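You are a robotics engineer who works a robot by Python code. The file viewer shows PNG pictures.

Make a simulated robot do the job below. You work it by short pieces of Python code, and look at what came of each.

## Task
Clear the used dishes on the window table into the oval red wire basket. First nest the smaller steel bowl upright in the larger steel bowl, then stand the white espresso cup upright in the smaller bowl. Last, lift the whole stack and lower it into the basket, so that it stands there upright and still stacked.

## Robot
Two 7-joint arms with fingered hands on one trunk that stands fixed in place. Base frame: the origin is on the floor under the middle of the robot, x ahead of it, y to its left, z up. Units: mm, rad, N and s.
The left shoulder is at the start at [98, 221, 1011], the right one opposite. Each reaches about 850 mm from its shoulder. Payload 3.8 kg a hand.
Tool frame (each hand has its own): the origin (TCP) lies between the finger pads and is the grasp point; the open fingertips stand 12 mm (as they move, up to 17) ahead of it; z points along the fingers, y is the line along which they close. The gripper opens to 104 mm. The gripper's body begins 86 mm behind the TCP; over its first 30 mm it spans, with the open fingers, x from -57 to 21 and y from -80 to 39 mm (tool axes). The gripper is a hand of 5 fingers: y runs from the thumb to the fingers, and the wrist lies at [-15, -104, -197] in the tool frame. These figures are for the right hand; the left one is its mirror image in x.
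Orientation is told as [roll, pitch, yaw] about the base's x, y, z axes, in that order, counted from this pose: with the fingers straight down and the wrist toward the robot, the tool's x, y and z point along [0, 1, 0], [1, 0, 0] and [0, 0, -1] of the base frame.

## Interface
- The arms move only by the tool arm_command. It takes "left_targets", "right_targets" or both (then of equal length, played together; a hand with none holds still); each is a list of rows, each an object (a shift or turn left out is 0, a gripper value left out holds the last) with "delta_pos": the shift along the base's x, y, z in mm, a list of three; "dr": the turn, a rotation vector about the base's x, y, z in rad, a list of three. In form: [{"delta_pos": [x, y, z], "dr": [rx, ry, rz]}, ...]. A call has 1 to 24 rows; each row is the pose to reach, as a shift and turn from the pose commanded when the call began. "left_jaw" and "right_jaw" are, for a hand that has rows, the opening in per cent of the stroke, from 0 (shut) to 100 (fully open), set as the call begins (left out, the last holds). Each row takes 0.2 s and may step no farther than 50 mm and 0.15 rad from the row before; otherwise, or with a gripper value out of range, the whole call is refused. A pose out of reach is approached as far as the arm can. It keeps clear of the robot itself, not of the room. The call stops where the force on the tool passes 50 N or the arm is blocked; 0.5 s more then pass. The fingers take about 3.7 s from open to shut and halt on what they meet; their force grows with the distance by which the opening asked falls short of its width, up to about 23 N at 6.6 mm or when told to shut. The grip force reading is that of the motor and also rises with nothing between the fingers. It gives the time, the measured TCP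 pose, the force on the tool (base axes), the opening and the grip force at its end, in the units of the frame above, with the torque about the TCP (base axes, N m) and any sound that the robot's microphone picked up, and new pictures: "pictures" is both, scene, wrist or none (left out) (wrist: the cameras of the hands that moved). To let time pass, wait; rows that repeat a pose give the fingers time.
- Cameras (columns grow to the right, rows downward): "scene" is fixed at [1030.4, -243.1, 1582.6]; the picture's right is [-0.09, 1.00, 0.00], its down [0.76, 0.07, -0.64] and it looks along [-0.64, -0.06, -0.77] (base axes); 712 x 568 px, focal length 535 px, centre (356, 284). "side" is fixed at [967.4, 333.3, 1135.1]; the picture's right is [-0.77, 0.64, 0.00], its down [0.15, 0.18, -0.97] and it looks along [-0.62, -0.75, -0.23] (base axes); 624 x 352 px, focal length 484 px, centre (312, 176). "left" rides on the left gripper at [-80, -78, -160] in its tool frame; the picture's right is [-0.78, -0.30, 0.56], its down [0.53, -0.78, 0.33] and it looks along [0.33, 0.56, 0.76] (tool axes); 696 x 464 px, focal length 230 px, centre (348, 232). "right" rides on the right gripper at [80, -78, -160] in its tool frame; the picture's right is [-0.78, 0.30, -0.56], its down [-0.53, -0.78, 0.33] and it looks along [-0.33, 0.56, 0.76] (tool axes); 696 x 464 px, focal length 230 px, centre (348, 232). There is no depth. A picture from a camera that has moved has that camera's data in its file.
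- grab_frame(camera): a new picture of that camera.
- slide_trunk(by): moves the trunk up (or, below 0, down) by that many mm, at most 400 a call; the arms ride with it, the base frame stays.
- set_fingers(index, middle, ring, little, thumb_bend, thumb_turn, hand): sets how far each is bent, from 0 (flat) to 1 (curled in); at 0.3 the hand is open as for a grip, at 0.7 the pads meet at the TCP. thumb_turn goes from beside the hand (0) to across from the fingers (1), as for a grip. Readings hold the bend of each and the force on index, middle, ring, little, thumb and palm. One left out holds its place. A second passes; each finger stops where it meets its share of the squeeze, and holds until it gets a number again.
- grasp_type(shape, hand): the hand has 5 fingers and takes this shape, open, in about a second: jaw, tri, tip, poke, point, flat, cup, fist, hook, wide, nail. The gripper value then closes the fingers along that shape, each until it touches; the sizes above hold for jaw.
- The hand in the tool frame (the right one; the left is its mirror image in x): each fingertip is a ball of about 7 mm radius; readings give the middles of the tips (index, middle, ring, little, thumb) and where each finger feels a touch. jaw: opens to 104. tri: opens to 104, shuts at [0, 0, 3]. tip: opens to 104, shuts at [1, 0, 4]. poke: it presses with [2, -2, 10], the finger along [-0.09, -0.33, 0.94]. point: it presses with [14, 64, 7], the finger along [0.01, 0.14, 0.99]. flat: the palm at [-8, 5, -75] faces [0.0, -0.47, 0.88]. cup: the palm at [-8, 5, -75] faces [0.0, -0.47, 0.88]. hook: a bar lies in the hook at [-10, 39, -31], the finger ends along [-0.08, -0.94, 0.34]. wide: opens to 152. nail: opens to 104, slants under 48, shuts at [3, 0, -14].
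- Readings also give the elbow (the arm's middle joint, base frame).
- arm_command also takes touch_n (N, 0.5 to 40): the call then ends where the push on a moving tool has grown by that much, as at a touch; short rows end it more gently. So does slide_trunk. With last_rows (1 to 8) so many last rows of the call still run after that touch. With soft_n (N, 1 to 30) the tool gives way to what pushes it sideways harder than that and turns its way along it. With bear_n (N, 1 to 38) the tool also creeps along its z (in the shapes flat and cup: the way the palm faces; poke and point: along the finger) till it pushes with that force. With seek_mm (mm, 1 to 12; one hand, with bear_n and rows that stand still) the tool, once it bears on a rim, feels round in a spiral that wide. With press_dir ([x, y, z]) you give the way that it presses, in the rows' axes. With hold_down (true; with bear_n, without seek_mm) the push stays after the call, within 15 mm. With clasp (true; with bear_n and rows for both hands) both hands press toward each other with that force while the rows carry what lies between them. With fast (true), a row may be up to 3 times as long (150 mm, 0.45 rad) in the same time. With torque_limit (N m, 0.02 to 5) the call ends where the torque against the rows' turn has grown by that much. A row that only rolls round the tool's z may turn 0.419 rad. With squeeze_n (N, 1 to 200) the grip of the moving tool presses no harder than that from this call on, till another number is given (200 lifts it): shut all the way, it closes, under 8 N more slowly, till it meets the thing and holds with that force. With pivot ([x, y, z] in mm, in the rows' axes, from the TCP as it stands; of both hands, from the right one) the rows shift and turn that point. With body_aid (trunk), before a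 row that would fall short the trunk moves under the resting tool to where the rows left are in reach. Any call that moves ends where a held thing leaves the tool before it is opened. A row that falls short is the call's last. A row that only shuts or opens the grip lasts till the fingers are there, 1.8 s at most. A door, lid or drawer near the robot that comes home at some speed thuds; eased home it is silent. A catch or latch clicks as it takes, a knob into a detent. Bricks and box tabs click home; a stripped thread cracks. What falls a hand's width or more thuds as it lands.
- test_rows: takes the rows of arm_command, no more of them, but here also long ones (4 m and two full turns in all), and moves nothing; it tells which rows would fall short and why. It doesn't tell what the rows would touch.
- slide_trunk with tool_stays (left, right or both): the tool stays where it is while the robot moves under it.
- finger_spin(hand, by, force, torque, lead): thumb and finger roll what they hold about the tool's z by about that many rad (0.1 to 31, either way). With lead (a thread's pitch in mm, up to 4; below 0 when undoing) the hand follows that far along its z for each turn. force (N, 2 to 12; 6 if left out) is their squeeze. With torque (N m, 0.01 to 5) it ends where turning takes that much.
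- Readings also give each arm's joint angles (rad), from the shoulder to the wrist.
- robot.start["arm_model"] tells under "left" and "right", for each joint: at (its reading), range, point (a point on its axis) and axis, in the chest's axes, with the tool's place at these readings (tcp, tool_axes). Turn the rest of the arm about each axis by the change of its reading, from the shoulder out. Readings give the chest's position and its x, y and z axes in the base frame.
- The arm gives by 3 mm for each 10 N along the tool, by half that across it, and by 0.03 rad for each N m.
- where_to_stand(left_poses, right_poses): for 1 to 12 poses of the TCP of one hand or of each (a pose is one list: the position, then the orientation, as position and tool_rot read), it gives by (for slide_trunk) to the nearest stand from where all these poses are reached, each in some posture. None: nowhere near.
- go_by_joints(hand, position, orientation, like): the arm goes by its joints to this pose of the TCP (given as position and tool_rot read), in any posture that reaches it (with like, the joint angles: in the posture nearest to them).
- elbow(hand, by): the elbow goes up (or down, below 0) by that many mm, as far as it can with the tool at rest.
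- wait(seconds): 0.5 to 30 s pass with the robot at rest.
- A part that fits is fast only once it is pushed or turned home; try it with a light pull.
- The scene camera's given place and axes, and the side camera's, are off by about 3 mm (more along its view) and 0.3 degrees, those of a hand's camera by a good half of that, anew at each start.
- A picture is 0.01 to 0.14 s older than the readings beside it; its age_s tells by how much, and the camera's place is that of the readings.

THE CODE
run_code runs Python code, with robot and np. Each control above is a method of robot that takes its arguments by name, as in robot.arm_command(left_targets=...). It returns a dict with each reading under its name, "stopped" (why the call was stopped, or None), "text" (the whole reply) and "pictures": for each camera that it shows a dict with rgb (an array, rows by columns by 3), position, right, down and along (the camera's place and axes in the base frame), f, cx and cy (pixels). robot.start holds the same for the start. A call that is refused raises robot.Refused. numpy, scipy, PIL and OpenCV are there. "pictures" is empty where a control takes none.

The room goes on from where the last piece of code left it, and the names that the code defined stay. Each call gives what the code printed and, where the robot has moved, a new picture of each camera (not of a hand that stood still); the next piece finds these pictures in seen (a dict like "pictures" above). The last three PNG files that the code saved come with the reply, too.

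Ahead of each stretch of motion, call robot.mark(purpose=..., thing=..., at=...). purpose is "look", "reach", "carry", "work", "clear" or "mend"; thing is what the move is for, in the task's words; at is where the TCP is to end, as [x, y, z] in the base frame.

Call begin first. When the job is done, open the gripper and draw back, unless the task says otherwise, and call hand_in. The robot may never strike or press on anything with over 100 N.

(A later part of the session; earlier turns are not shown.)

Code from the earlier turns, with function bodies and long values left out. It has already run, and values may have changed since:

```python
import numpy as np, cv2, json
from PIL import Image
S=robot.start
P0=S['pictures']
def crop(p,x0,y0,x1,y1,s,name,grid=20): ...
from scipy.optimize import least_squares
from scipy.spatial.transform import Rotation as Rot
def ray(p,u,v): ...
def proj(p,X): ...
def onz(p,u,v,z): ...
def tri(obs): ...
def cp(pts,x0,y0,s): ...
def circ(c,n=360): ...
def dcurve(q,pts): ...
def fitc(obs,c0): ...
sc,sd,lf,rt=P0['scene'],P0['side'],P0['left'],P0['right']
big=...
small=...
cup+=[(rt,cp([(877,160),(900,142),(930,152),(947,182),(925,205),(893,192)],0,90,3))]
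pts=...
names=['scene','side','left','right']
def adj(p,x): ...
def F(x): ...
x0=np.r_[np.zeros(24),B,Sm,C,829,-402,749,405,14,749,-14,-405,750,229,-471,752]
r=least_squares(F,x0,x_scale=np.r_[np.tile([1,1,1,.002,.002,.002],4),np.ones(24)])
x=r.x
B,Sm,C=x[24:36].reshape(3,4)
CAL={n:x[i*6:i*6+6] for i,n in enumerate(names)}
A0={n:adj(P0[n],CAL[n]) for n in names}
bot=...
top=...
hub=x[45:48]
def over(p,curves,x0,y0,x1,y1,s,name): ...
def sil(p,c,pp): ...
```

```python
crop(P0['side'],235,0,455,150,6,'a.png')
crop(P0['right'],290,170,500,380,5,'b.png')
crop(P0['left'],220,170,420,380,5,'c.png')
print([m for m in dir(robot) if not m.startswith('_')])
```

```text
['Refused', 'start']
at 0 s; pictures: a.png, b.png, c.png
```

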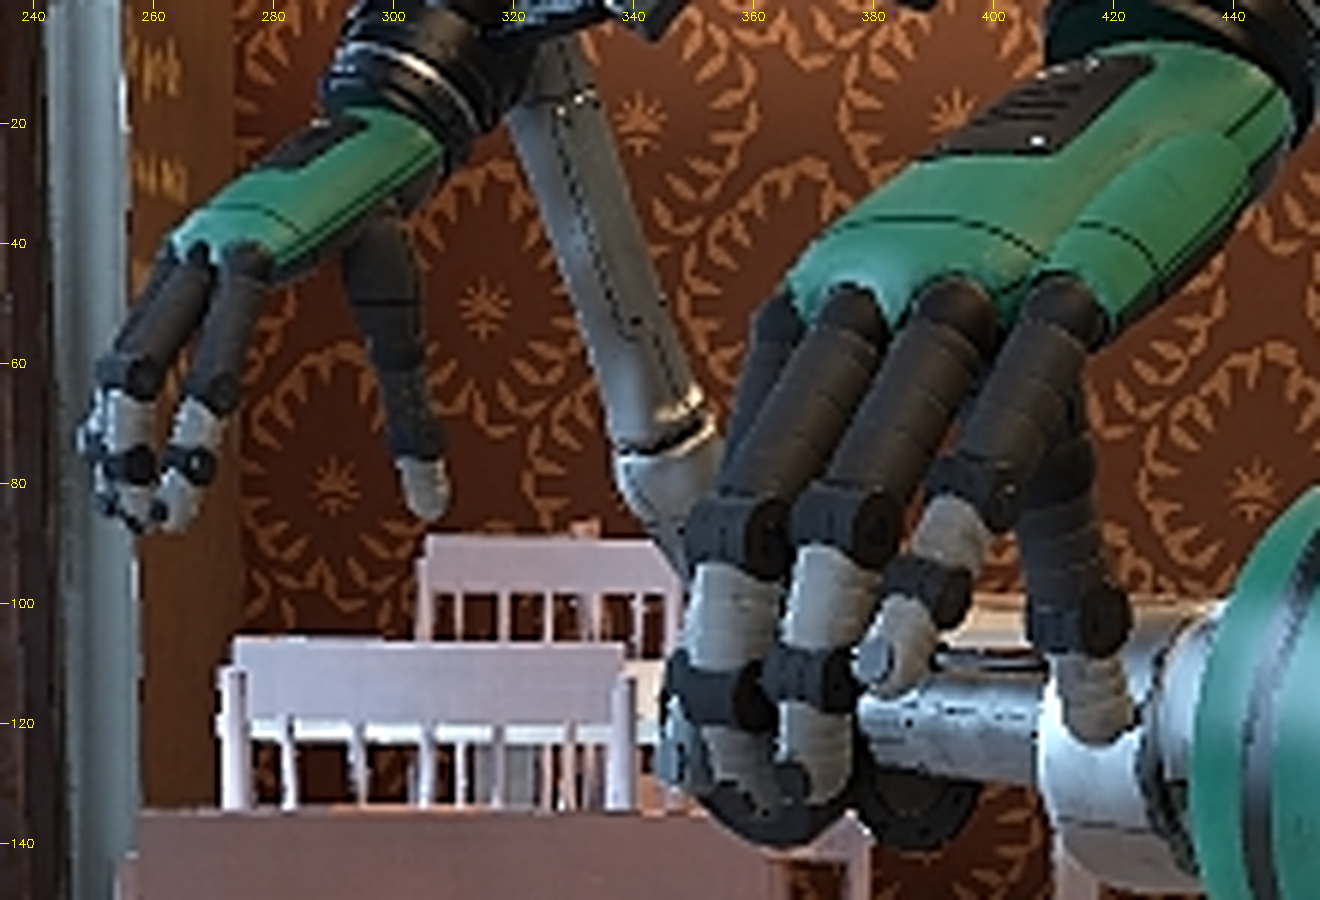

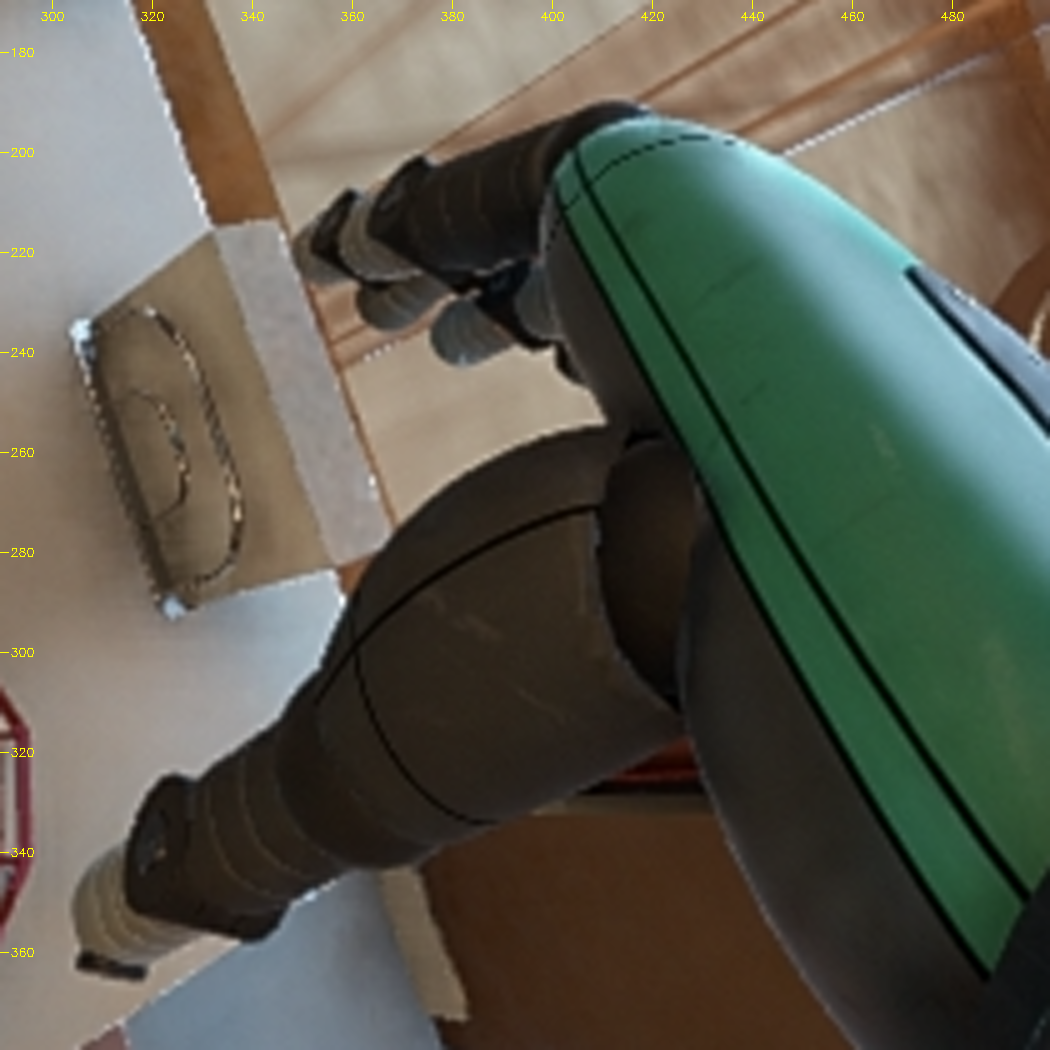

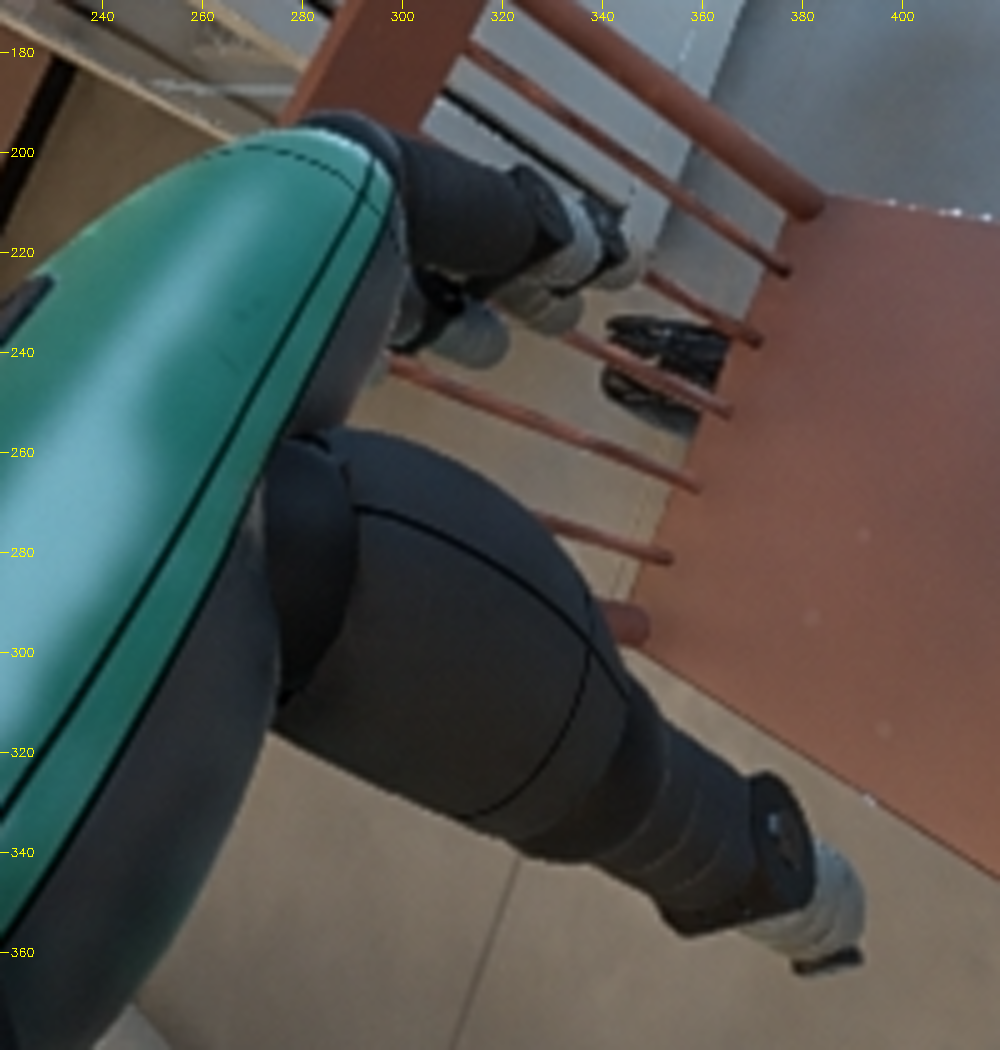

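```python
R0=np.array([[0,1,0],[1,0,0],[0,0,-1.]]).T
def Rtool(rpy): return Rot.from_euler('xyz',rpy).as_matrix()@R0
def rpy(R): return Rot.from_matrix(R@R0.T).as_euler('xyz')
def totool(s,X,h='right'): return (np.array(X)-s[h+'_position'])@Rtool(s[h+'_tool_rot'])
def tobase(s,X,h='right'): return np.array(X)@Rtool(s[h+'_tool_rot']).T+s[h+'_position']
def onx(s,p,u,v,xt,h='right'):
    o,d=ray(p,u,v);R=Rtool(s[h+'_tool_rot']);o=totool(s,o,h);d=d@R
    return o+d*(xt-o[0])/d[0]
for nm,(X,Y),xt in [('th tip',(428,497),0),('th IP',(416,440),0),('th MCP',(395,350),0),('th base',(378,235),0),('ix tip',(175,515),6),('ix DIP',(192,465),8),('ix PIP',(210,388),10),('ix MCP',(245,262),13)]:
    print(nm,onx(S,A0['side'],235+X/6,Y/6,xt))
for nm,(X,Y),xt in [('th tip',(125,905),0),('th IP',(212,860),0),('th MCP',(370,765),0),('th base',(640,570),0),('ix DIP',(355,238),8),('ix PIP',(430,215),10),('ix MCP',(620,180),13)]:
    print(nm,onx(S,P0['right'],290+X/5,170+Y/5,xt))
AM=S['arm_model']['right']
def fk(q,s=S):
    R=np.eye(3);t=np.zeros(3);J=[]
    for i in range(7):
        p=np.array(AM['point'][i]);a=np.array(AM['axis'][i]);J.append(R@p+t)
        Ri=Rot.from_rotvec(a/np.linalg.norm(a)*(q[i]-AM['at'][i])).as_matrix()
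        t=t+R@(p-Ri@p);R=R@Ri
    Cx=np.array(s['chest axes']).T;c=np.array(s['chest position'])
    return Cx@(R@AM['tcp']+t)+c,Cx@R@np.array(AM['tool_axes']).T,np.array(J)@Cx.T+c
print(fk(S['right_joint angles']))
lim=np.array(AM['range'])
def ik(p,R,q0,s=S):
    q0=np.clip(q0,lim[:,0]+1e-3,lim[:,1]-1e-3)
    def f(q):
        a,b,_=fk(q,s);return np.r_[a-p,300*Rot.from_matrix(b@R.T).as_rotvec(),2*(q-q0)]
    r=least_squares(f,q0,bounds=(lim[:,0],lim[:,1]));return r.x,np.linalg.norm(r.fun[:6]),fk(r.x,s)[2][3]
def rimpose(c,az,rad,z,al):
    az=np.radians(az);return np.array([c[0]+rad*np.cos(az),c[1]+rad*np.sin(az),z]),np.array([0,np.radians(al),az])
H=np.array([229,-473])
for az in(-20,-45,-70):
    q=np.array(S['right_joint angles']);L=[]
    for p,o in [rimpose(Sm,az,72,800,20),rimpose(B,az,62,880,20),rimpose(B,az,62,802,10),rimpose(C,-15,0,785,0),rimpose(B,-15,0,790,0),rimpose(B,az,85,800,35),rimpose(B,az,85,890,35),rimpose(H,az,85,890,35),rimpose(H,az,85,805,35)]:
        q,e,el=ik(p,Rtool(o),q);print(az,p.round(0),q.round(2),round(e,1),el.round(0));L.append(list(p)+list(o))
    print(robot.where_to_stand(right_poses=L)['text'])
```

```text
th tip [  0.    -55.507   4.121]
th IP [  0.    -49.975 -16.62 ]
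th MCP [  0.    -40.466 -48.726]
th base [  0.    -33.094 -88.703]
ix tip [ 6.    60.81   6.477]
ix DIP [  8.     54.658 -10.294]
ix PIP [ 10.     47.877 -36.026]
ix MCP [ 13.     34.403 -77.814]
th tip [  0.    -60.273   0.851]
th IP [  0.    -53.636 -18.785]
th MCP [  0.    -42.146 -47.525]
th base [  0.    -23.538 -84.284]
ix DIP [  8.     52.034 -12.969]
ix PIP [ 10.     41.655 -39.956]
ix MCP [ 13.     20.513 -85.26 ]
(array([ 340.7  , -517.134, 1088.507]), array([[-0.   ,  1.   , -0.002],
       [ 1.   ,  0.   ,  0.002],
       [ 0.002, -0.002, -1.   ]]), array([[  98.394, -151.2  , 1011.251],
       [  98.394, -220.3  , 1011.244],
       [  89.875, -306.503,  998.685],
       [  83.47 , -512.904,  995.022],
       [ 132.373, -539.264, 1088.829],
       [ 236.557, -532.488, 1285.962],
       [ 269.539, -532.408, 1241.937]]))
-20 [ 616. -292.  800.] [-1.09  2.18  1.38  1.53  1.43 -1.34  0.94] 0.0 [ 288. -443. 1036.]
-20 [ 382. -232.  880.] [-0.88  1.73  1.54  2.46  1.58 -1.69  1.38] 0.0 [ 169. -504. 1038.]
-20 [ 382. -232.  802.] [-1.01  1.74  1.35  2.51  1.2  -1.52  1.47] 29.2 [ 176. -503. 1024.]
-20 [ 735. -435.  785.] [-1.15  2.25  1.28  1.03  1.43 -0.84  0.51] 0.1 [ 303. -430. 1024.]
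-20 [ 324. -211.  790.] [-0.89  1.99  1.16  2.51  1.13 -1.53  1.64] 104.4 [ 236. -476. 1051.]
-20 [ 404. -240.  800.] [-0.89  1.81  1.22  2.22  1.61 -1.51  1.23] 0.0 [ 193. -497. 1036.]
-20 [ 404. -240.  890.] [-0.74  1.85  1.34  2.17  1.8  -1.7   1.22] 0.0 [ 195. -493. 1058.]
-20 [ 309. -502.  890.] [-0.78  1.21  1.52  1.96  1.55 -1.97  0.37] 0.0 [  31. -504.  975.]
-20 [ 309. -502.  805.] [-0.85  1.12  1.34  2.01  1.46 -1.74  0.34] 0.0 [   8. -495.  965.]
by: None
-45 [ 599. -318.  800.] [-1.07  2.12  1.35  1.59  1.38 -1.45  1.37] 0.0 [ 273. -455. 1038.]
-45 [ 368. -255.  880.] [-0.86  1.67  1.53  2.5   1.59 -1.82  1.77] 0.0 [ 152. -508. 1033.]
-45 [ 368. -255.  802.] [-0.98  1.77  1.32  2.51  1.23 -1.73  1.9 ] 32.2 [ 184. -500. 1028.]
-45 [ 735. -435.  785.] [-1.15  2.25  1.28  1.03  1.43 -0.84  0.51] 0.1 [ 303. -430. 1024.]
-45 [ 324. -211.  790.] [-0.89  1.99  1.16  2.51  1.13 -1.53  1.64] 104.4 [ 236. -476. 1051.]
-45 [ 384. -271.  800.] [-0.85  1.61  1.2   2.31  1.57 -1.58  1.57] 0.0 [ 139. -511. 1017.]
-45 [ 384. -271.  890.] [-0.7   1.66  1.34  2.25  1.78 -1.79  1.57] 0.0 [ 149. -508. 1035.]
-45 [ 289. -533.  890.] [-0.78  1.13  1.57  1.9   1.49 -2.01  0.65] 0.0 [  10. -496.  966.]
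-45 [ 289. -533.  805.] [-0.83  1.03  1.37  1.95  1.41 -1.78  0.63] 0.0 [ -14. -485.  954.]
by: None
-70 [ 573. -335.  800.] [-1.04  2.06  1.33  1.68  1.38 -1.58  1.81] 0.0 [ 258. -465. 1039.]
-70 [ 345. -269.  880.] [-0.81  1.64  1.51  2.51  1.67 -1.95  2.2 ] 7.5 [ 145. -509. 1031.]
-70 [ 345. -269.  802.] [-0.94  1.81  1.28  2.51  1.35 -1.89  2.36] 32.6 [ 193. -497. 1033.]
-70 [ 735. -435.  785.] [-1.15  2.25  1.28  1.03  1.43 -0.84  0.51] 0.1 [ 303. -430. 1024.]
-70 [ 324. -211.  790.] [-0.89  1.99  1.16  2.51  1.13 -1.53  1.64] 104.4 [ 236. -476. 1051.]
-70 [ 353. -291.  800.] [-0.85  1.4   1.23  2.44  1.54 -1.67  1.93] 0.0 [  82. -513.  993.]
-70 [ 353. -291.  890.] [-0.69  1.47  1.4   2.38  1.79 -1.88  1.97] 0.0 [ 102. -514. 1007.]
-70 [ 258. -553.  890.] [-0.9   1.01  1.68  1.91  1.49 -2.01  0.96] 0.0 [ -25. -483.  968.]
-70 [ 258. -553.  805.] [-0.91  0.91  1.46  1.96  1.41 -1.78  0.94] 0.0 [ -47. -469.  956.]
by: None
at 0 s; pictures: scene, side
```

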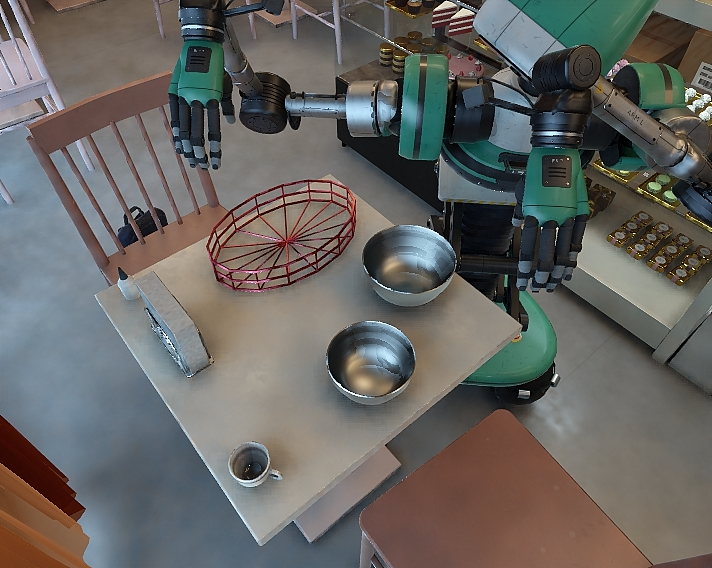

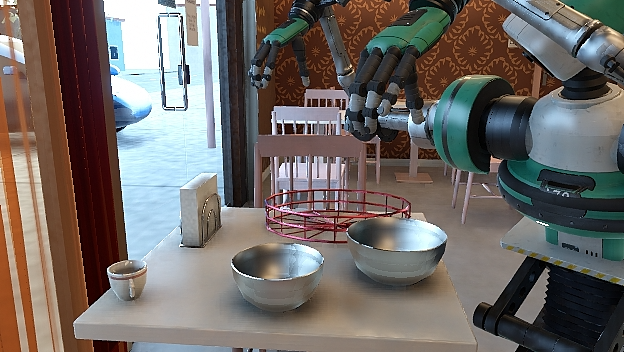

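```python
def W(*ps): return robot.where_to_stand(right_poses=[[float(a) for a in list(p)+list(o)] for p,o in ps])['text']
for az in (0,-25,-45):
    print('nest',az,[W(rimpose(B,az,65,805,al)) for al in (15,22,30)])
for yaw in (-15,15,45,70,90,110):
    print('cup',yaw,W(rimpose(B,yaw,0,795,0),rimpose(B,yaw,0,900,0)))
for yaw in (-15,15):
    print('cuppick',yaw,W(rimpose(C,yaw,0,785,0)))
for az in (-25,-45):
    print('stack',az,W(rimpose(B,az,85,800,50),rimpose(B,az,85,890,50)),W(rimpose(H,az,85,890,50)),W(rimpose(H,az,85,805,50)))
```

```text
nest 0 ['by: 100.0', 'by: 0.0', 'by: 0.0']
nest -25 ['by: 100.0', 'by: 0.0', 'by: 0.0']
nest -45 ['by: 100.0', 'by: 100.0', 'by: 0.0']
cup -15 by: 300.0
cup 15 by: 300.0
cup 45 by: 200.0
cup 70 by: 100.0
cup 90 by: 0.0
cup 110 by: 0.0
cuppick -15 by: -100.0
cuppick 15 by: -100.0
stack -25 by: 0.0 by: 0.0 by: 0.0
stack -45 by: 0.0 by: 0.0 by: 0.0
at 0 s; pictures: scene, side
```

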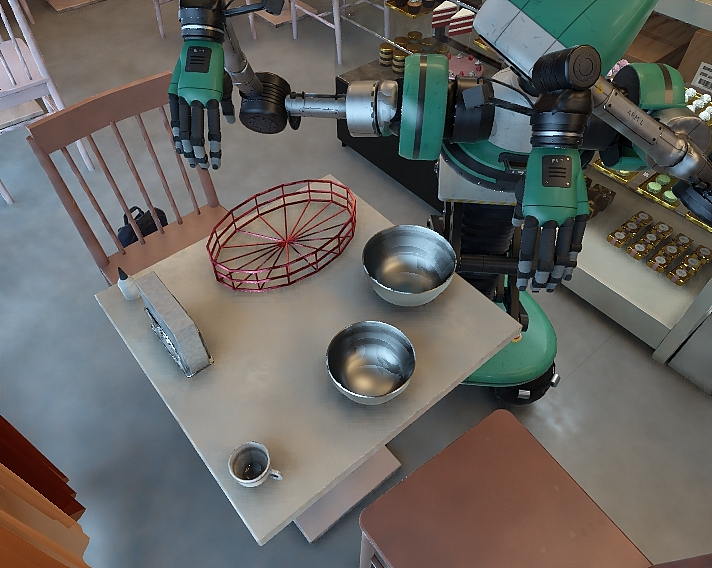

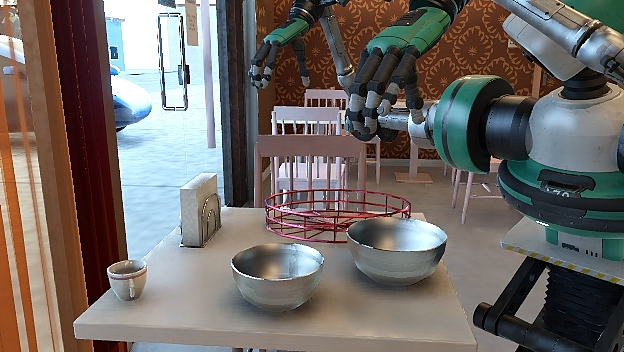

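```python
cur=dict(p=np.array(S['right_position'],float),R=Rtool(S['right_tool_rot']))
def row(p,R): return {'delta_pos':[float(a) for a in np.array(p)-cur['p']],'dr':[float(a) for a in Rot.from_matrix(R@cur['R'].T).as_rotvec()]}
def T(*ps): return robot.test_rows(right_targets=[row(p,Rtool(o) if np.ndim(o)==1 else o) for p,o in ps])['text']
for al in (0,-5,-10,-15):
    print(al,W(rimpose(C,-13,0,785,al)),T(rimpose(C,-13,0,860,al),rimpose(C,-13,0,785,al)))
az=-30
print(T(rimpose(Sm,az,74,860,26),rimpose(Sm,az,74,805,26),rimpose(Sm,az,74,910,26),rimpose(B,az,66,910,26),rimpose(B,az,66,810,24),rimpose(B,az,66,880,24),rimpose(C,-13,0,860,-10),rimpose(C,-13,0,785,-10),rimpose(C,-13,0,900,-10),rimpose(B,85,0,900,-10),rimpose(B,85,0,790,-10),rimpose(B,85,0,890,-10),rimpose(B,az,85,890,50),rimpose(B,az,85,800,50),rimpose(B,az,85,890,50),rimpose(H,-45,85,890,50),rimpose(H,-45,85,805,50)))
```

```text
0 by: -100.0 every row is in reach
right fingertips at the last pose, as now bent (base frame): [[791.0, -442.0, 783.0], [788.0, -459.0, 782.0], [785.0, -476.0, 786.0], [779.0, -490.0, 805.0], [676.0, -422.0, 784.0]]
-5 by: -100.0 every row is in reach
right fingertips at the last pose, as now bent (base frame): [[791.0, -443.0, 788.0], [789.0, -459.0, 787.0], [784.0, -476.0, 791.0], [777.0, -490.0, 810.0], [676.0, -422.0, 779.0]]
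-10 by: -100.0 every row is in reach
right fingertips at the last pose, as now bent (base frame): [[791.0, -442.0, 793.0], [788.0, -459.0, 792.0], [784.0, -476.0, 796.0], [775.0, -489.0, 815.0], [677.0, -422.0, 774.0]]
-15 by: -100.0 every row is in reach
right fingertips at the last pose, as now bent (base frame): [[790.0, -442.0, 798.0], [787.0, -459.0, 797.0], [783.0, -475.0, 801.0], [773.0, -488.0, 819.0], [678.0, -423.0, 769.0]]
right hand would fall short: row 16 (row 16: joint 1, 6 at its end (1 is at the shoulder); short by 11.0 mm and 0.017 rad; another posture of the arm reaches the last pose; with body_aid the robot looks for a place from which the rows are in reach)
right fingertips at the last pose, as now bent (base frame): [[317.0, -554.0, 760.0], [305.0, -566.0, 758.0], [295.0, -580.0, 761.0], [294.0, -600.0, 775.0], [260.0, -505.0, 850.0]]
at 0 s; pictures: scene, side
```

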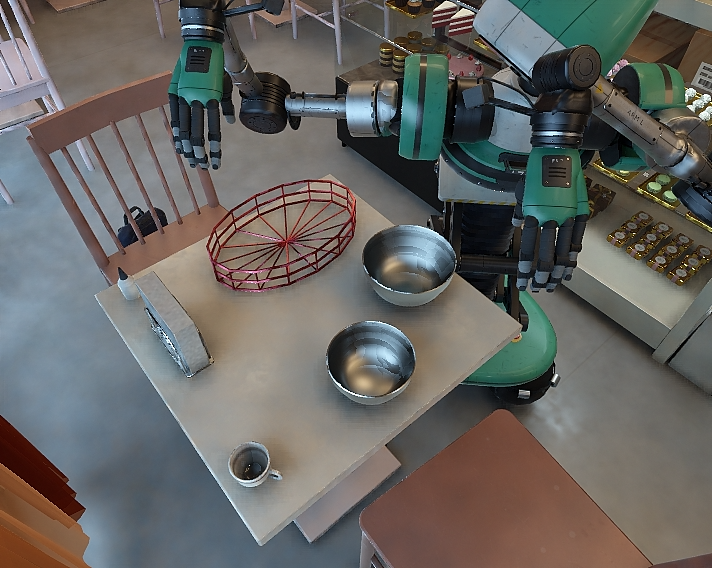

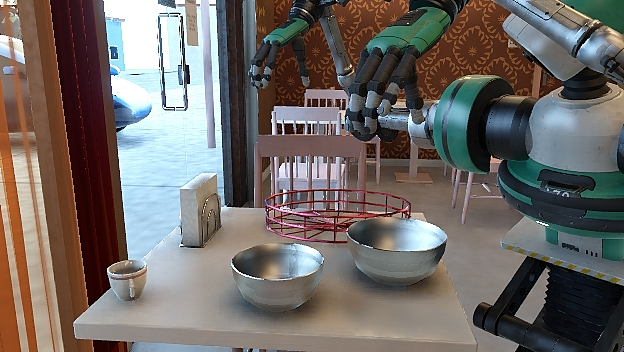

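```python
from scipy.interpolate import PchipInterpolator
def plan(wps,step=38,rstep=0.11,ease=True,nmin=2):
    Ps=[cur['p']]+[np.array(p,float) for p,o in wps];Rs=[cur['R']]+[Rtool(o) if np.ndim(o)==1 else o for p,o in wps]
    V=np.array([np.r_[p-cur['p'],Rot.from_matrix(R@cur['R'].T).as_rotvec()] for p,R in zip(Ps,Rs)])
    ln=lambda V:np.r_[0,np.cumsum(np.maximum(np.linalg.norm(np.diff(V[:,:3],axis=0),axis=1)/step,np.linalg.norm(np.diff(V[:,3:],axis=0),axis=1)/rstep)+1e-9)]
    s=ln(V);D=PchipInterpolator(s,V)(np.linspace(0,s[-1],400));s=ln(D)
    n=max(nmin,int(np.ceil(s[-1]+(1 if ease else 0))))
    w=np.ones(n)
    if ease and n>2:w[0]=w[-1]=.5
    u=np.cumsum(w)/w.sum()*s[-1]
    X=np.array([np.interp(u,s,D[:,i]) for i in range(6)]).T
    return [{'delta_pos':x[:3].tolist(),'dr':x[3:].tolist()} for x in X],Ps[-1],Rs[-1]
def show(r):
    print('\n'.join(l for l in r['text'].split('\n') if not l.startswith('left_') and not l.startswith('chest ax')))
def go(wps,step=38,rstep=0.11,hold=0,nmin=2,**kw):
    global last
    rows,p,R=plan(wps,step,rstep,nmin=nmin);rows+=[rows[-1]]*hold
    t=robot.test_rows(right_targets=rows)['text']
    if 'every row' not in t: print('NOT MOVED',t);return None
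    last=r=robot.arm_command(right_targets=rows,**kw)
    if r['stopped']: cur['p']=np.array(r['right_position'],float);cur['R']=Rtool(r['right_tool_rot'])
    else: cur['p']=p;cur['R']=R
    print(len(rows),'rows');show(r);return r
def mark(pu,th,at): robot.mark(purpose=pu,thing=th,at=[float(a) for a in at])
az=-30
pre=rimpose(Sm,az,79,850,26)
mark('reach','smaller steel bowl',rimpose(Sm,az,73,807,26)[0])
r=go([rimpose(Sm,az,84,905,24),pre],right_jaw=28)
```

```text
14 rows
t: 3.3
right_position: [615.7, -307.0, 850.9]
right_tool_rot: [-0.001, 0.454, -0.52]
right_contact_force: [0.1, 0.2, -0.3]
right_torque: [0.01, -0.02, 0.01]
right_gripper_width: 28.7
right_finger_force: 0.1
right_shape: jaw
right_bend: [0.59, 0.59, 0.59, 0.58, 0.59, 1.0]
right_finger forces: [0.0, 0.1, 0.0, 0.0, 0.0, 0.0]
right_fingertips: [[5.7, 22.4, 4.0], [-11.2, 20.4, 3.8], [-27.3, 22.7, 0.2], [-43.1, 25.3, -12.5], [-0.5, -23.9, 2.9]]
right_joint angles: [-0.902, 2.243, 1.229, 1.384, 1.637, -1.443, 0.976]
right_elbow: [292.0, -430.6, 1072.4]
right joints allow a turn about the tool's z of: [0.873, -1.745]
trunk travel left (down, up): [-108.0, 349.0]
chest position: [60.5, 0.7, 1023.9]
at 3 s; pictures: scene, right, side
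```

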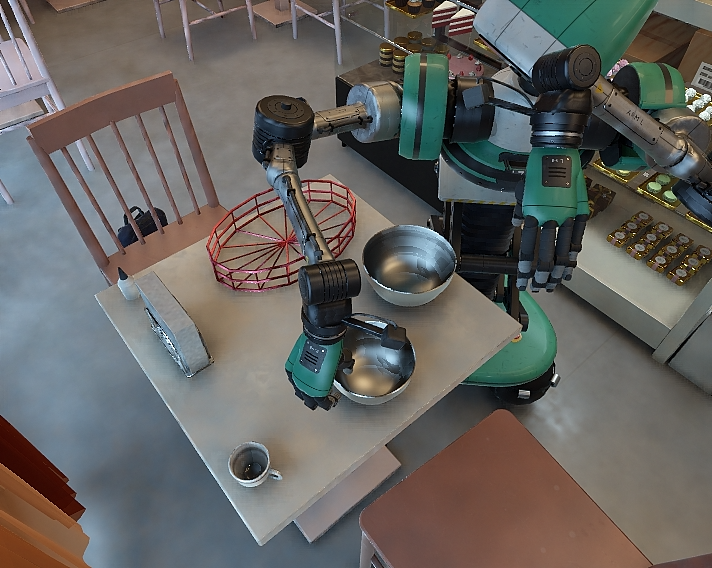

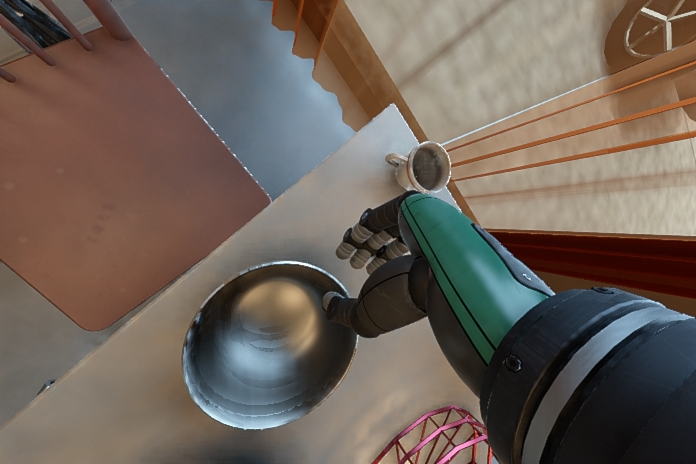

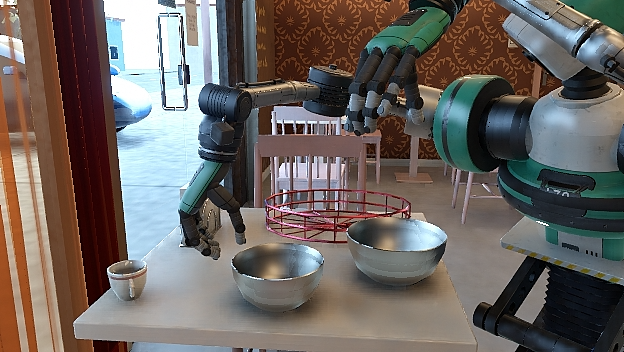

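```python
P1=dict(seen);S1=last
A=lambda n,P=None: adj((P or seen)[n],CAL[n])
tips=tobase(last,last['right_fingertips'])
over(A('side'),[t[None] for t in tips]+[circ(Sm)],160,150,290,290,8,'a.png')
over(seen['right'],[t[None] for t in tips]+[circ(Sm),circ(C)],170,130,470,440,4,'b.png')
```

```text
at 3 s; pictures: a.png, b.png
```

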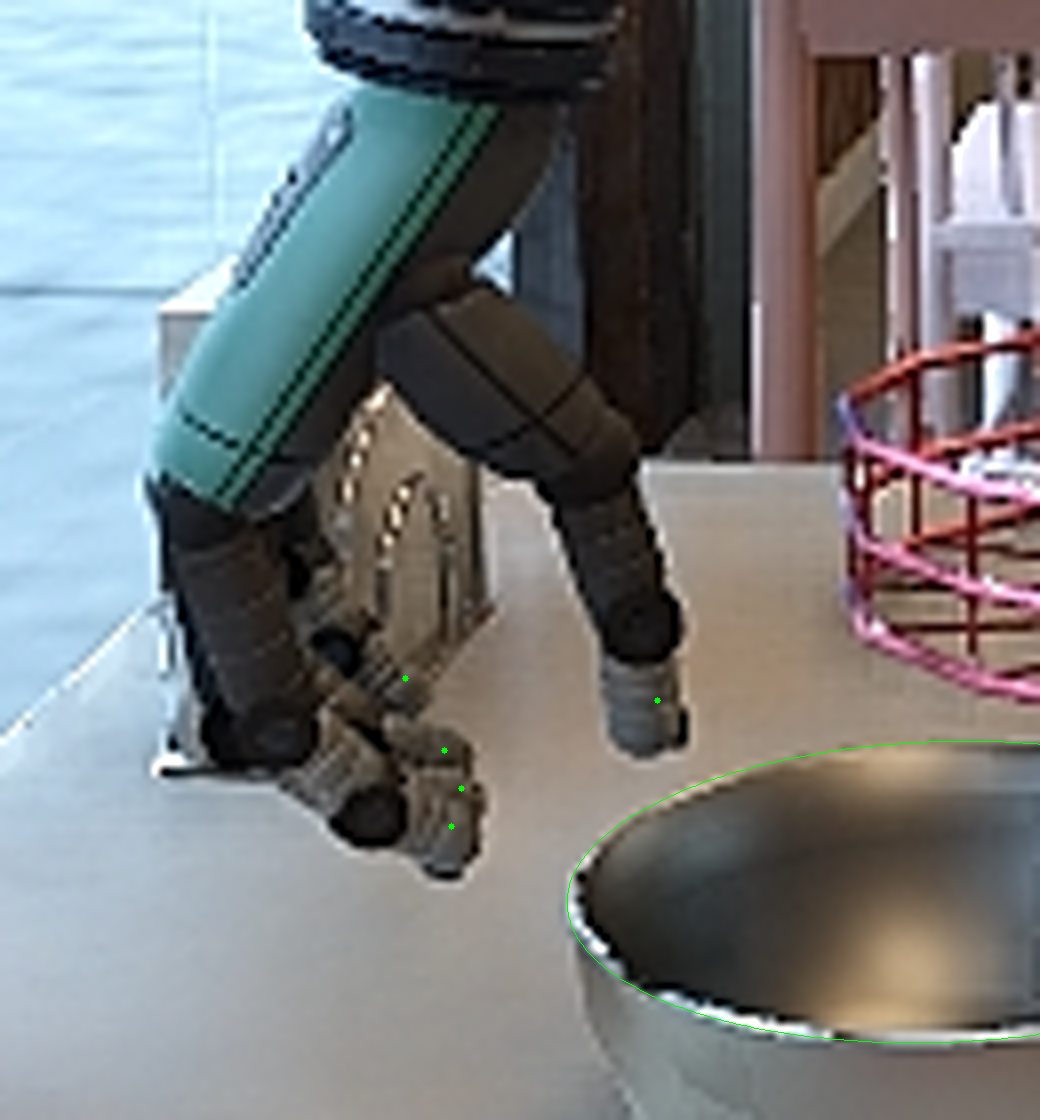

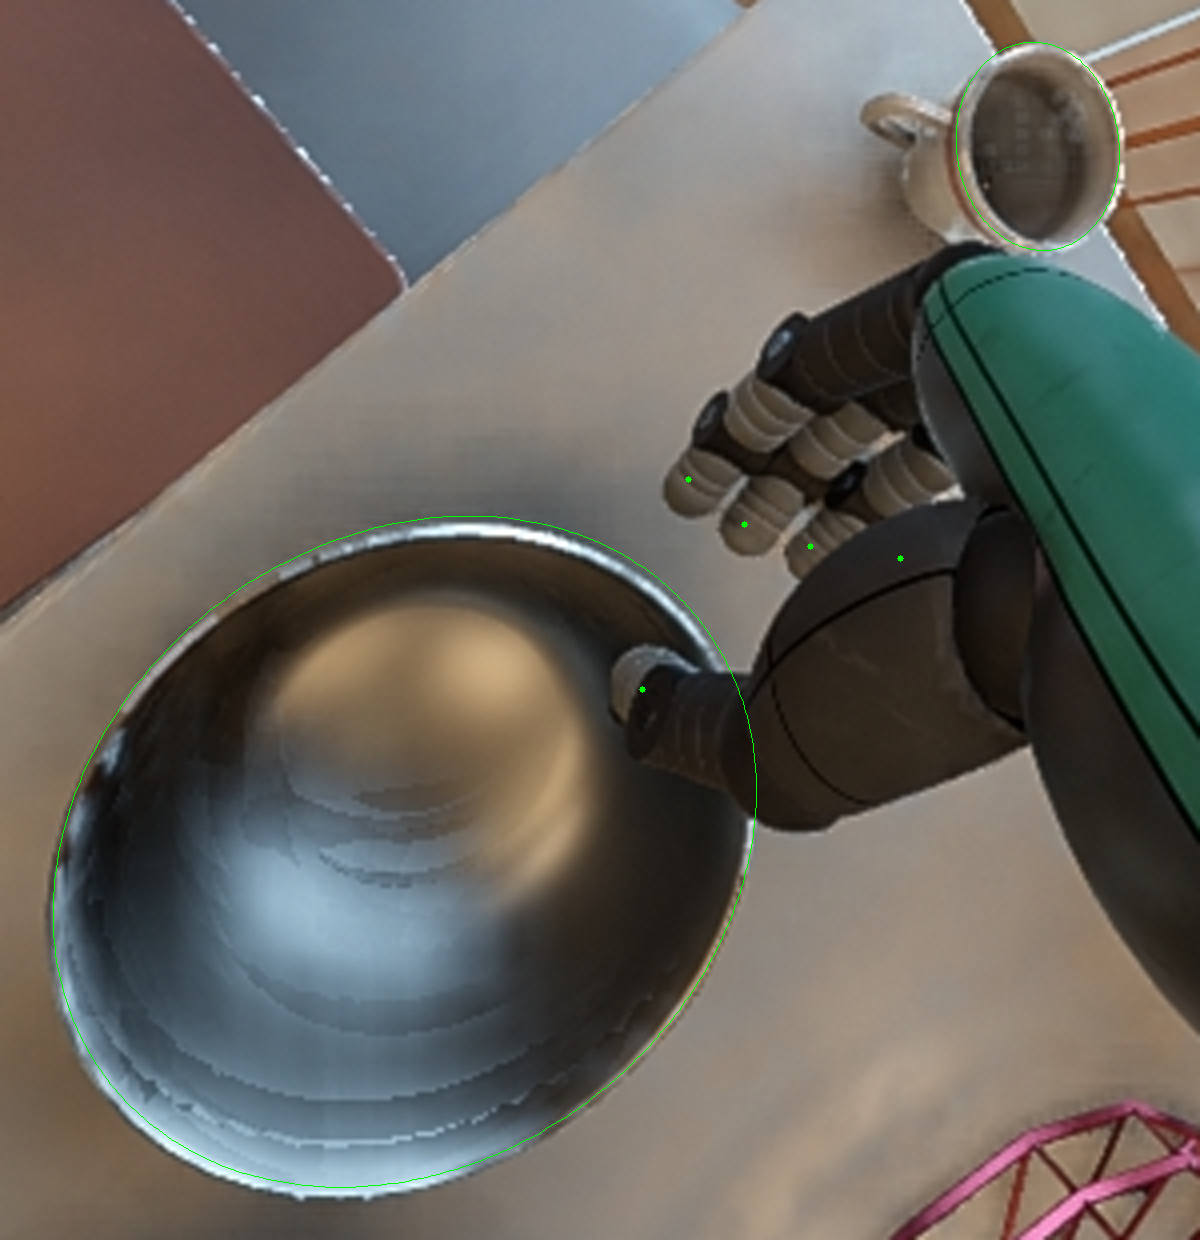

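```python
rt1=P1['right']
small+=[(rt1,cp([(50,920),(75,800),(140,688),(220,612),(330,548),(470,522),(580,545),(680,610),(752,850),(700,980),(600,1100),(480,1172),(340,1197),(200,1160),(95,1060)],170,130,4))]
cup+=[(rt1,cp([(955,140),(978,70),(1035,43),(1095,75),(1124,150),(1105,220),(1045,254),(980,218)],170,130,4))]
pts[0].append((rt1,393.5,103.5))
camof={id(P0[n]):(n,P0[n]) for n in names};camof[id(rt1)]=('right',rt1)
def adj(p,x):
    M=np.array([p['right'],p['down'],p['along']]).T
    R=Rot.from_rotvec(M@x[3:]).as_matrix();q=dict(p);q['position']=p['position']+M@x[:3]
    for k in('right','down','along'):q[k]=R@p[k]
    return q
def F(x):
    cams={k:adj(p,x[names.index(n)*6:names.index(n)*6+6]) for k,(n,p) in camof.items()}
    res=[]
    for i,n in enumerate(names):
        s=1 if i<2 else .6
        res+=[x[i*6:i*6+3]/(np.array([2,2,4])*s),x[i*6+3:i*6+6]/(0.004*s)]
    for j,o in enumerate([big,small,cup]):
        c=x[24+4*j:28+4*j]
        res+=[(dcurve(proj(cams[id(p)],circ(c,120)),q)-x[48])/0.5 for p,q in o]
    for j,o in enumerate(pts):
        X=x[36+3*j:39+3*j]
        res+=[(proj(cams[id(p)],X)[0]-[u,v])/0.8 for p,u,v in o]
    res+=[np.array([x[38]-x[41],x[38]-x[44],x[48]])/0.5]
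    return np.concatenate(res)
r=least_squares(F,np.r_[np.zeros(24),x[24:48],0],x_scale=np.r_[np.tile([1,1,1,.002,.002,.002],4),np.ones(25)]);x=r.x
print(x[:24].reshape(4,6));print(x[24:36].reshape(3,4));print(x[36:48].reshape(4,3),x[48],r.cost)
B,Sm,C=x[24:36].reshape(3,4);H=x[45:48]
CAL={n:x[i*6:i*6+6] for i,n in enumerate(names)}
print(totool(last,rt1['position']),totool(last,A('right',P1)['position']))
for nm,(X,Y),xt in [('th tip',(643,722),0),('th IP',(640,625),0),('th MCP',(580,460),0),('ix tip',(445,840),6),('ix DIP',(368,812),8),('ix PIP',(270,735),10),('ix MCP',(215,505),13)]:
    print(nm,onx(last,A('side',P1),160+X/8,150+Y/8,xt))
print(totool(last,tri([(A('side',P1),160+445/8,150+840/8),(A('right',P1),170+690/4,130+490/4)])[0]),totool(last,tri([(A('side',P1),160+643/8,150+722/8),(A('right',P1),170+645/4,130+680/4)])[0]))
```

```text
[[ 1.043 -1.663  4.943  0.001 -0.003  0.003]
 [ 0.252  0.583  1.059 -0.001 -0.002 -0.002]
 [-0.816 -0.023 -3.375 -0.     0.     0.002]
 [-0.705  0.848  0.181 -0.004  0.001 -0.003]]
[[ 322.404 -210.446  829.688   89.522]
 [ 545.24  -266.576  819.542   74.548]
 [ 731.429 -433.88   800.586   31.063]]
[[ 826.615 -406.352  747.444]
 [ 403.854   13.155  747.356]
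 [ -18.013 -409.737  747.51 ]
 [ 226.83  -472.344  752.817]] 0.2920859490372724 66.24943797411171
[  78.157  -76.341 -159.107] [  78.191  -77.11  -158.297]
th tip [  0.    -22.6     4.349]
th IP [  0.    -31.563 -13.824]
th MCP [  0.    -37.327 -49.324]
ix tip [ 6.    21.326  4.945]
ix DIP [ 8.    30.834 -8.202]
ix PIP [ 10.     38.728 -31.861]
ix MCP [ 13.     24.396 -77.868]
[ 2.819 21.165  6.557] [ -1.639 -22.602   4.994]
at 3 s; pictures: none, as the robot has not moved
```

```python
def rimpose(c,az,rad,z,al,lat=0):
    az=np.radians(az);return np.array([c[0]+rad*np.cos(az)-lat*np.sin(az),c[1]+rad*np.sin(az)+lat*np.cos(az),z]),np.array([0,np.radians(al),az])
g=rimpose(Sm,-30,74,810,26,2)
mark('reach','smaller steel bowl',g[0])
r=go([g],step=18)
if r and not r['stopped']:
    r=go([g],nmin=1,right_jaw=0)
```

```text
4 rows
t: 4.5
right_position: [610.2, -302.9, 810.6]
right_tool_rot: [0.0, 0.456, -0.518]
right_contact_force: [-0.1, -1.0, -1.0]
right_torque: [0.02, -0.01, 0.01]
right_gripper_width: 28.7
right_finger_force: 0.1
right_shape: jaw
right_bend: [0.59, 0.59, 0.59, 0.58, 0.59, 1.0]
right_finger forces: [0.0, 0.0, 0.1, 0.0, 0.0, 0.1]
right_fingertips: [[5.7, 22.4, 4.0], [-11.2, 20.4, 3.8], [-27.3, 22.7, 0.2], [-43.1, 25.3, -12.5], [-0.5, -23.9, 2.9]]
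right_joint angles: [-0.897, 2.238, 1.122, 1.438, 1.648, -1.339, 1.018]
right_elbow: [292.6, -434.9, 1071.1]
right joints allow a turn about the tool's z of: [0.873, -1.745]
trunk travel left (down, up): [-108.0, 349.0]
chest position: [60.8, 0.7, 1023.6]
2 rows
t: 6.8
right_position: [609.7, -302.5, 810.7]
right_tool_rot: [-0.001, 0.45, -0.519]
right_contact_force: [-0.4, 0.7, 0.0]
right_mean force: [-0.14, -0.05, -0.01]
right_torque: [-0.03, -0.1, -0.01]
right_gripper_width: 0.0
right_finger_force: 23.0
right_shape: jaw
right_bend: [0.7, 0.7, 0.71, 0.72, 0.71, 1.0]
right_finger forces: [12.6, 8.7, 0.5, 0.1, 21.5, 0.0]
right_fingertips: [[11.1, 5.3, 2.8], [-11.0, 5.8, 5.5], [-27.7, 1.3, 0.9], [-42.5, 1.6, -12.3], [1.3, -7.0, 2.4]]
right_touch: [[11.3, 0.7, 3.9], [-12.6, 2.1, 5.8], [-25.1, -4.1, 3.1], -, [0.9, -3.6, 0.7]]
right_joint angles: [-0.895, 2.236, 1.121, 1.447, 1.642, -1.337, 1.025]
right_elbow: [288.7, -434.8, 1067.0]
right joints allow a turn about the tool's z of: [0.873, -1.745]
trunk travel left (down, up): [-108.0, 349.0]
chest position: [60.9, 0.6, 1023.5]
at 7 s; pictures: scene, right, side
```

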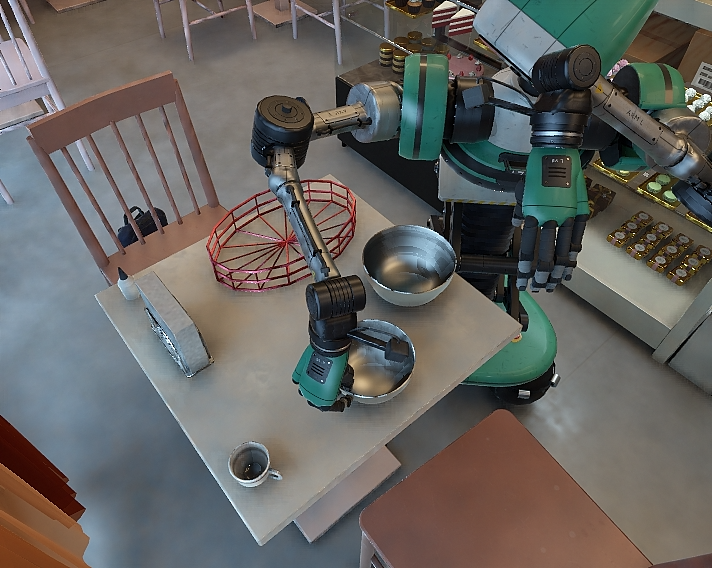

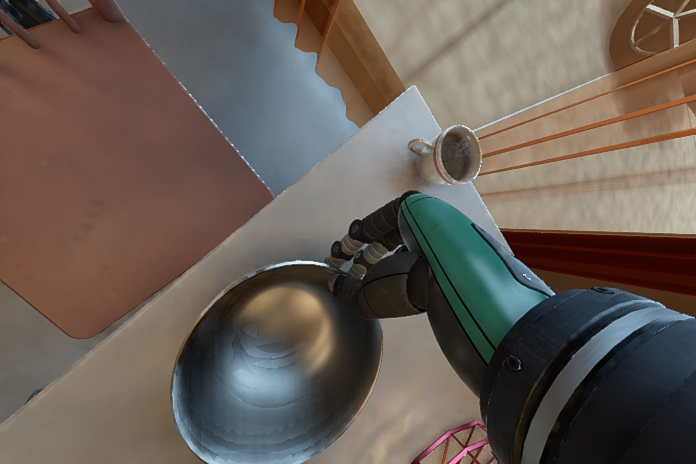

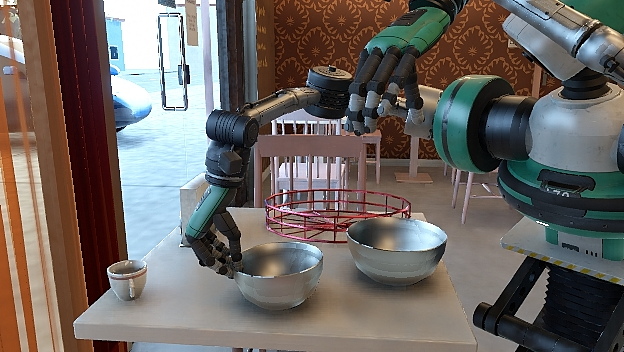

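```python
mark('carry','smaller steel bowl',rimpose(B,-30,66,822,26,2)[0])
r=go([(g[0]+[0,0,50],g[1]),(g[0]+[-25,6,108],g[1])],step=20,hold=1)
```

```text
8 rows
t: 9.7
right_position: [583.1, -296.1, 919.4]
right_tool_rot: [0.0, 0.455, -0.522]
right_contact_force: [-0.9, -0.6, 0.5]
right_torque: [0.0, 0.01, -0.01]
right_gripper_width: 0.0
right_finger_force: 2.7
right_shape: jaw
right_bend: [0.69, 0.71, 0.71, 0.71, 0.73, 1.0]
right_finger forces: [0.0, 0.0, 0.0, 0.0, 0.1, 0.1]
right_fingertips: [[7.8, 5.2, 4.5], [-11.7, 2.2, 3.3], [-27.9, 4.9, -0.1], [-42.9, 5.9, -11.8], [-1.2, -0.1, 0.1]]
right_joint angles: [-0.688, 2.213, 1.157, 1.489, 1.731, -1.552, 1.018]
right_elbow: [269.5, -437.9, 1107.9]
right joints allow a turn about the tool's z of: [0.873, -2.094]
trunk travel left (down, up): [-108.0, 349.0]
chest position: [60.7, 0.7, 1023.6]
at 10 s; pictures: scene, right, side
```

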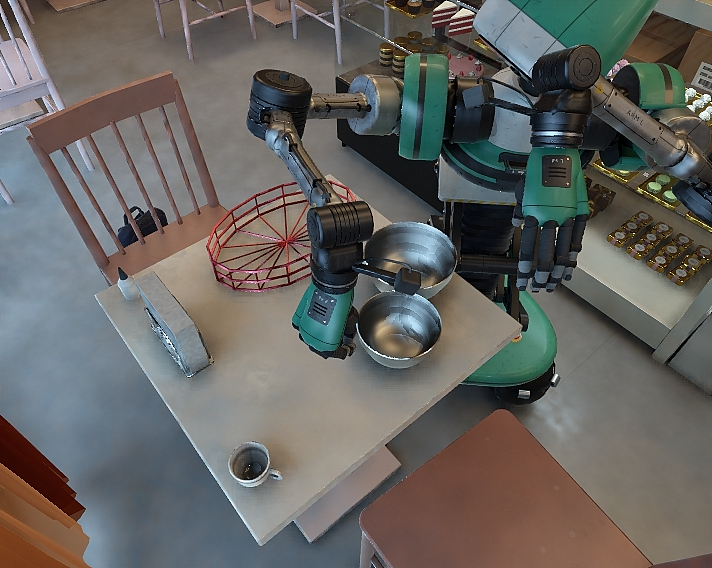

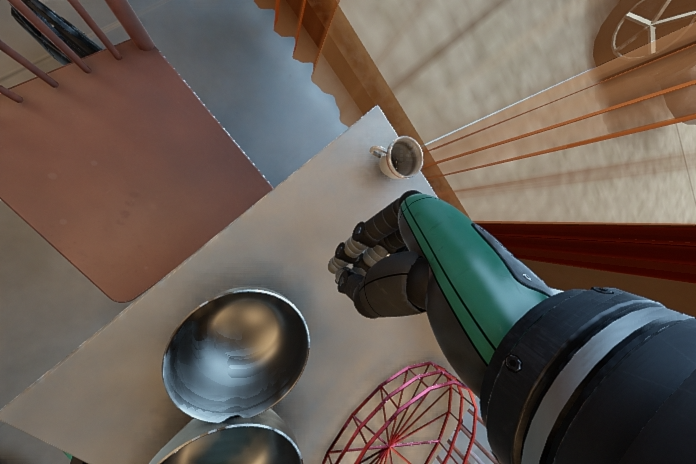

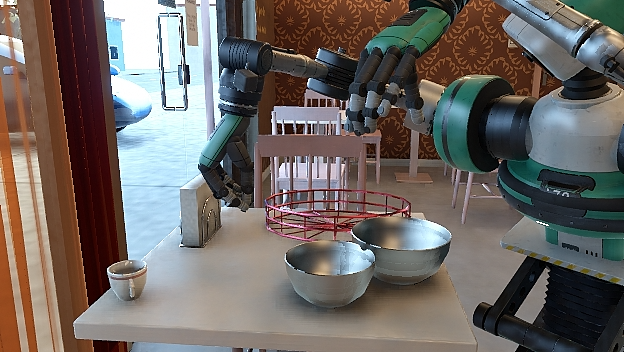

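```python
P2=dict(seen);S2=last
crop(P2['scene'],340,210,470,380,6,'a.png')
crop(P2['side'],270,200,470,320,6,'b.png')
crop(P2['right'],140,270,330,464,5,'c.png')
```

```text
at 10 s; pictures: a.png, b.png, c.png
```

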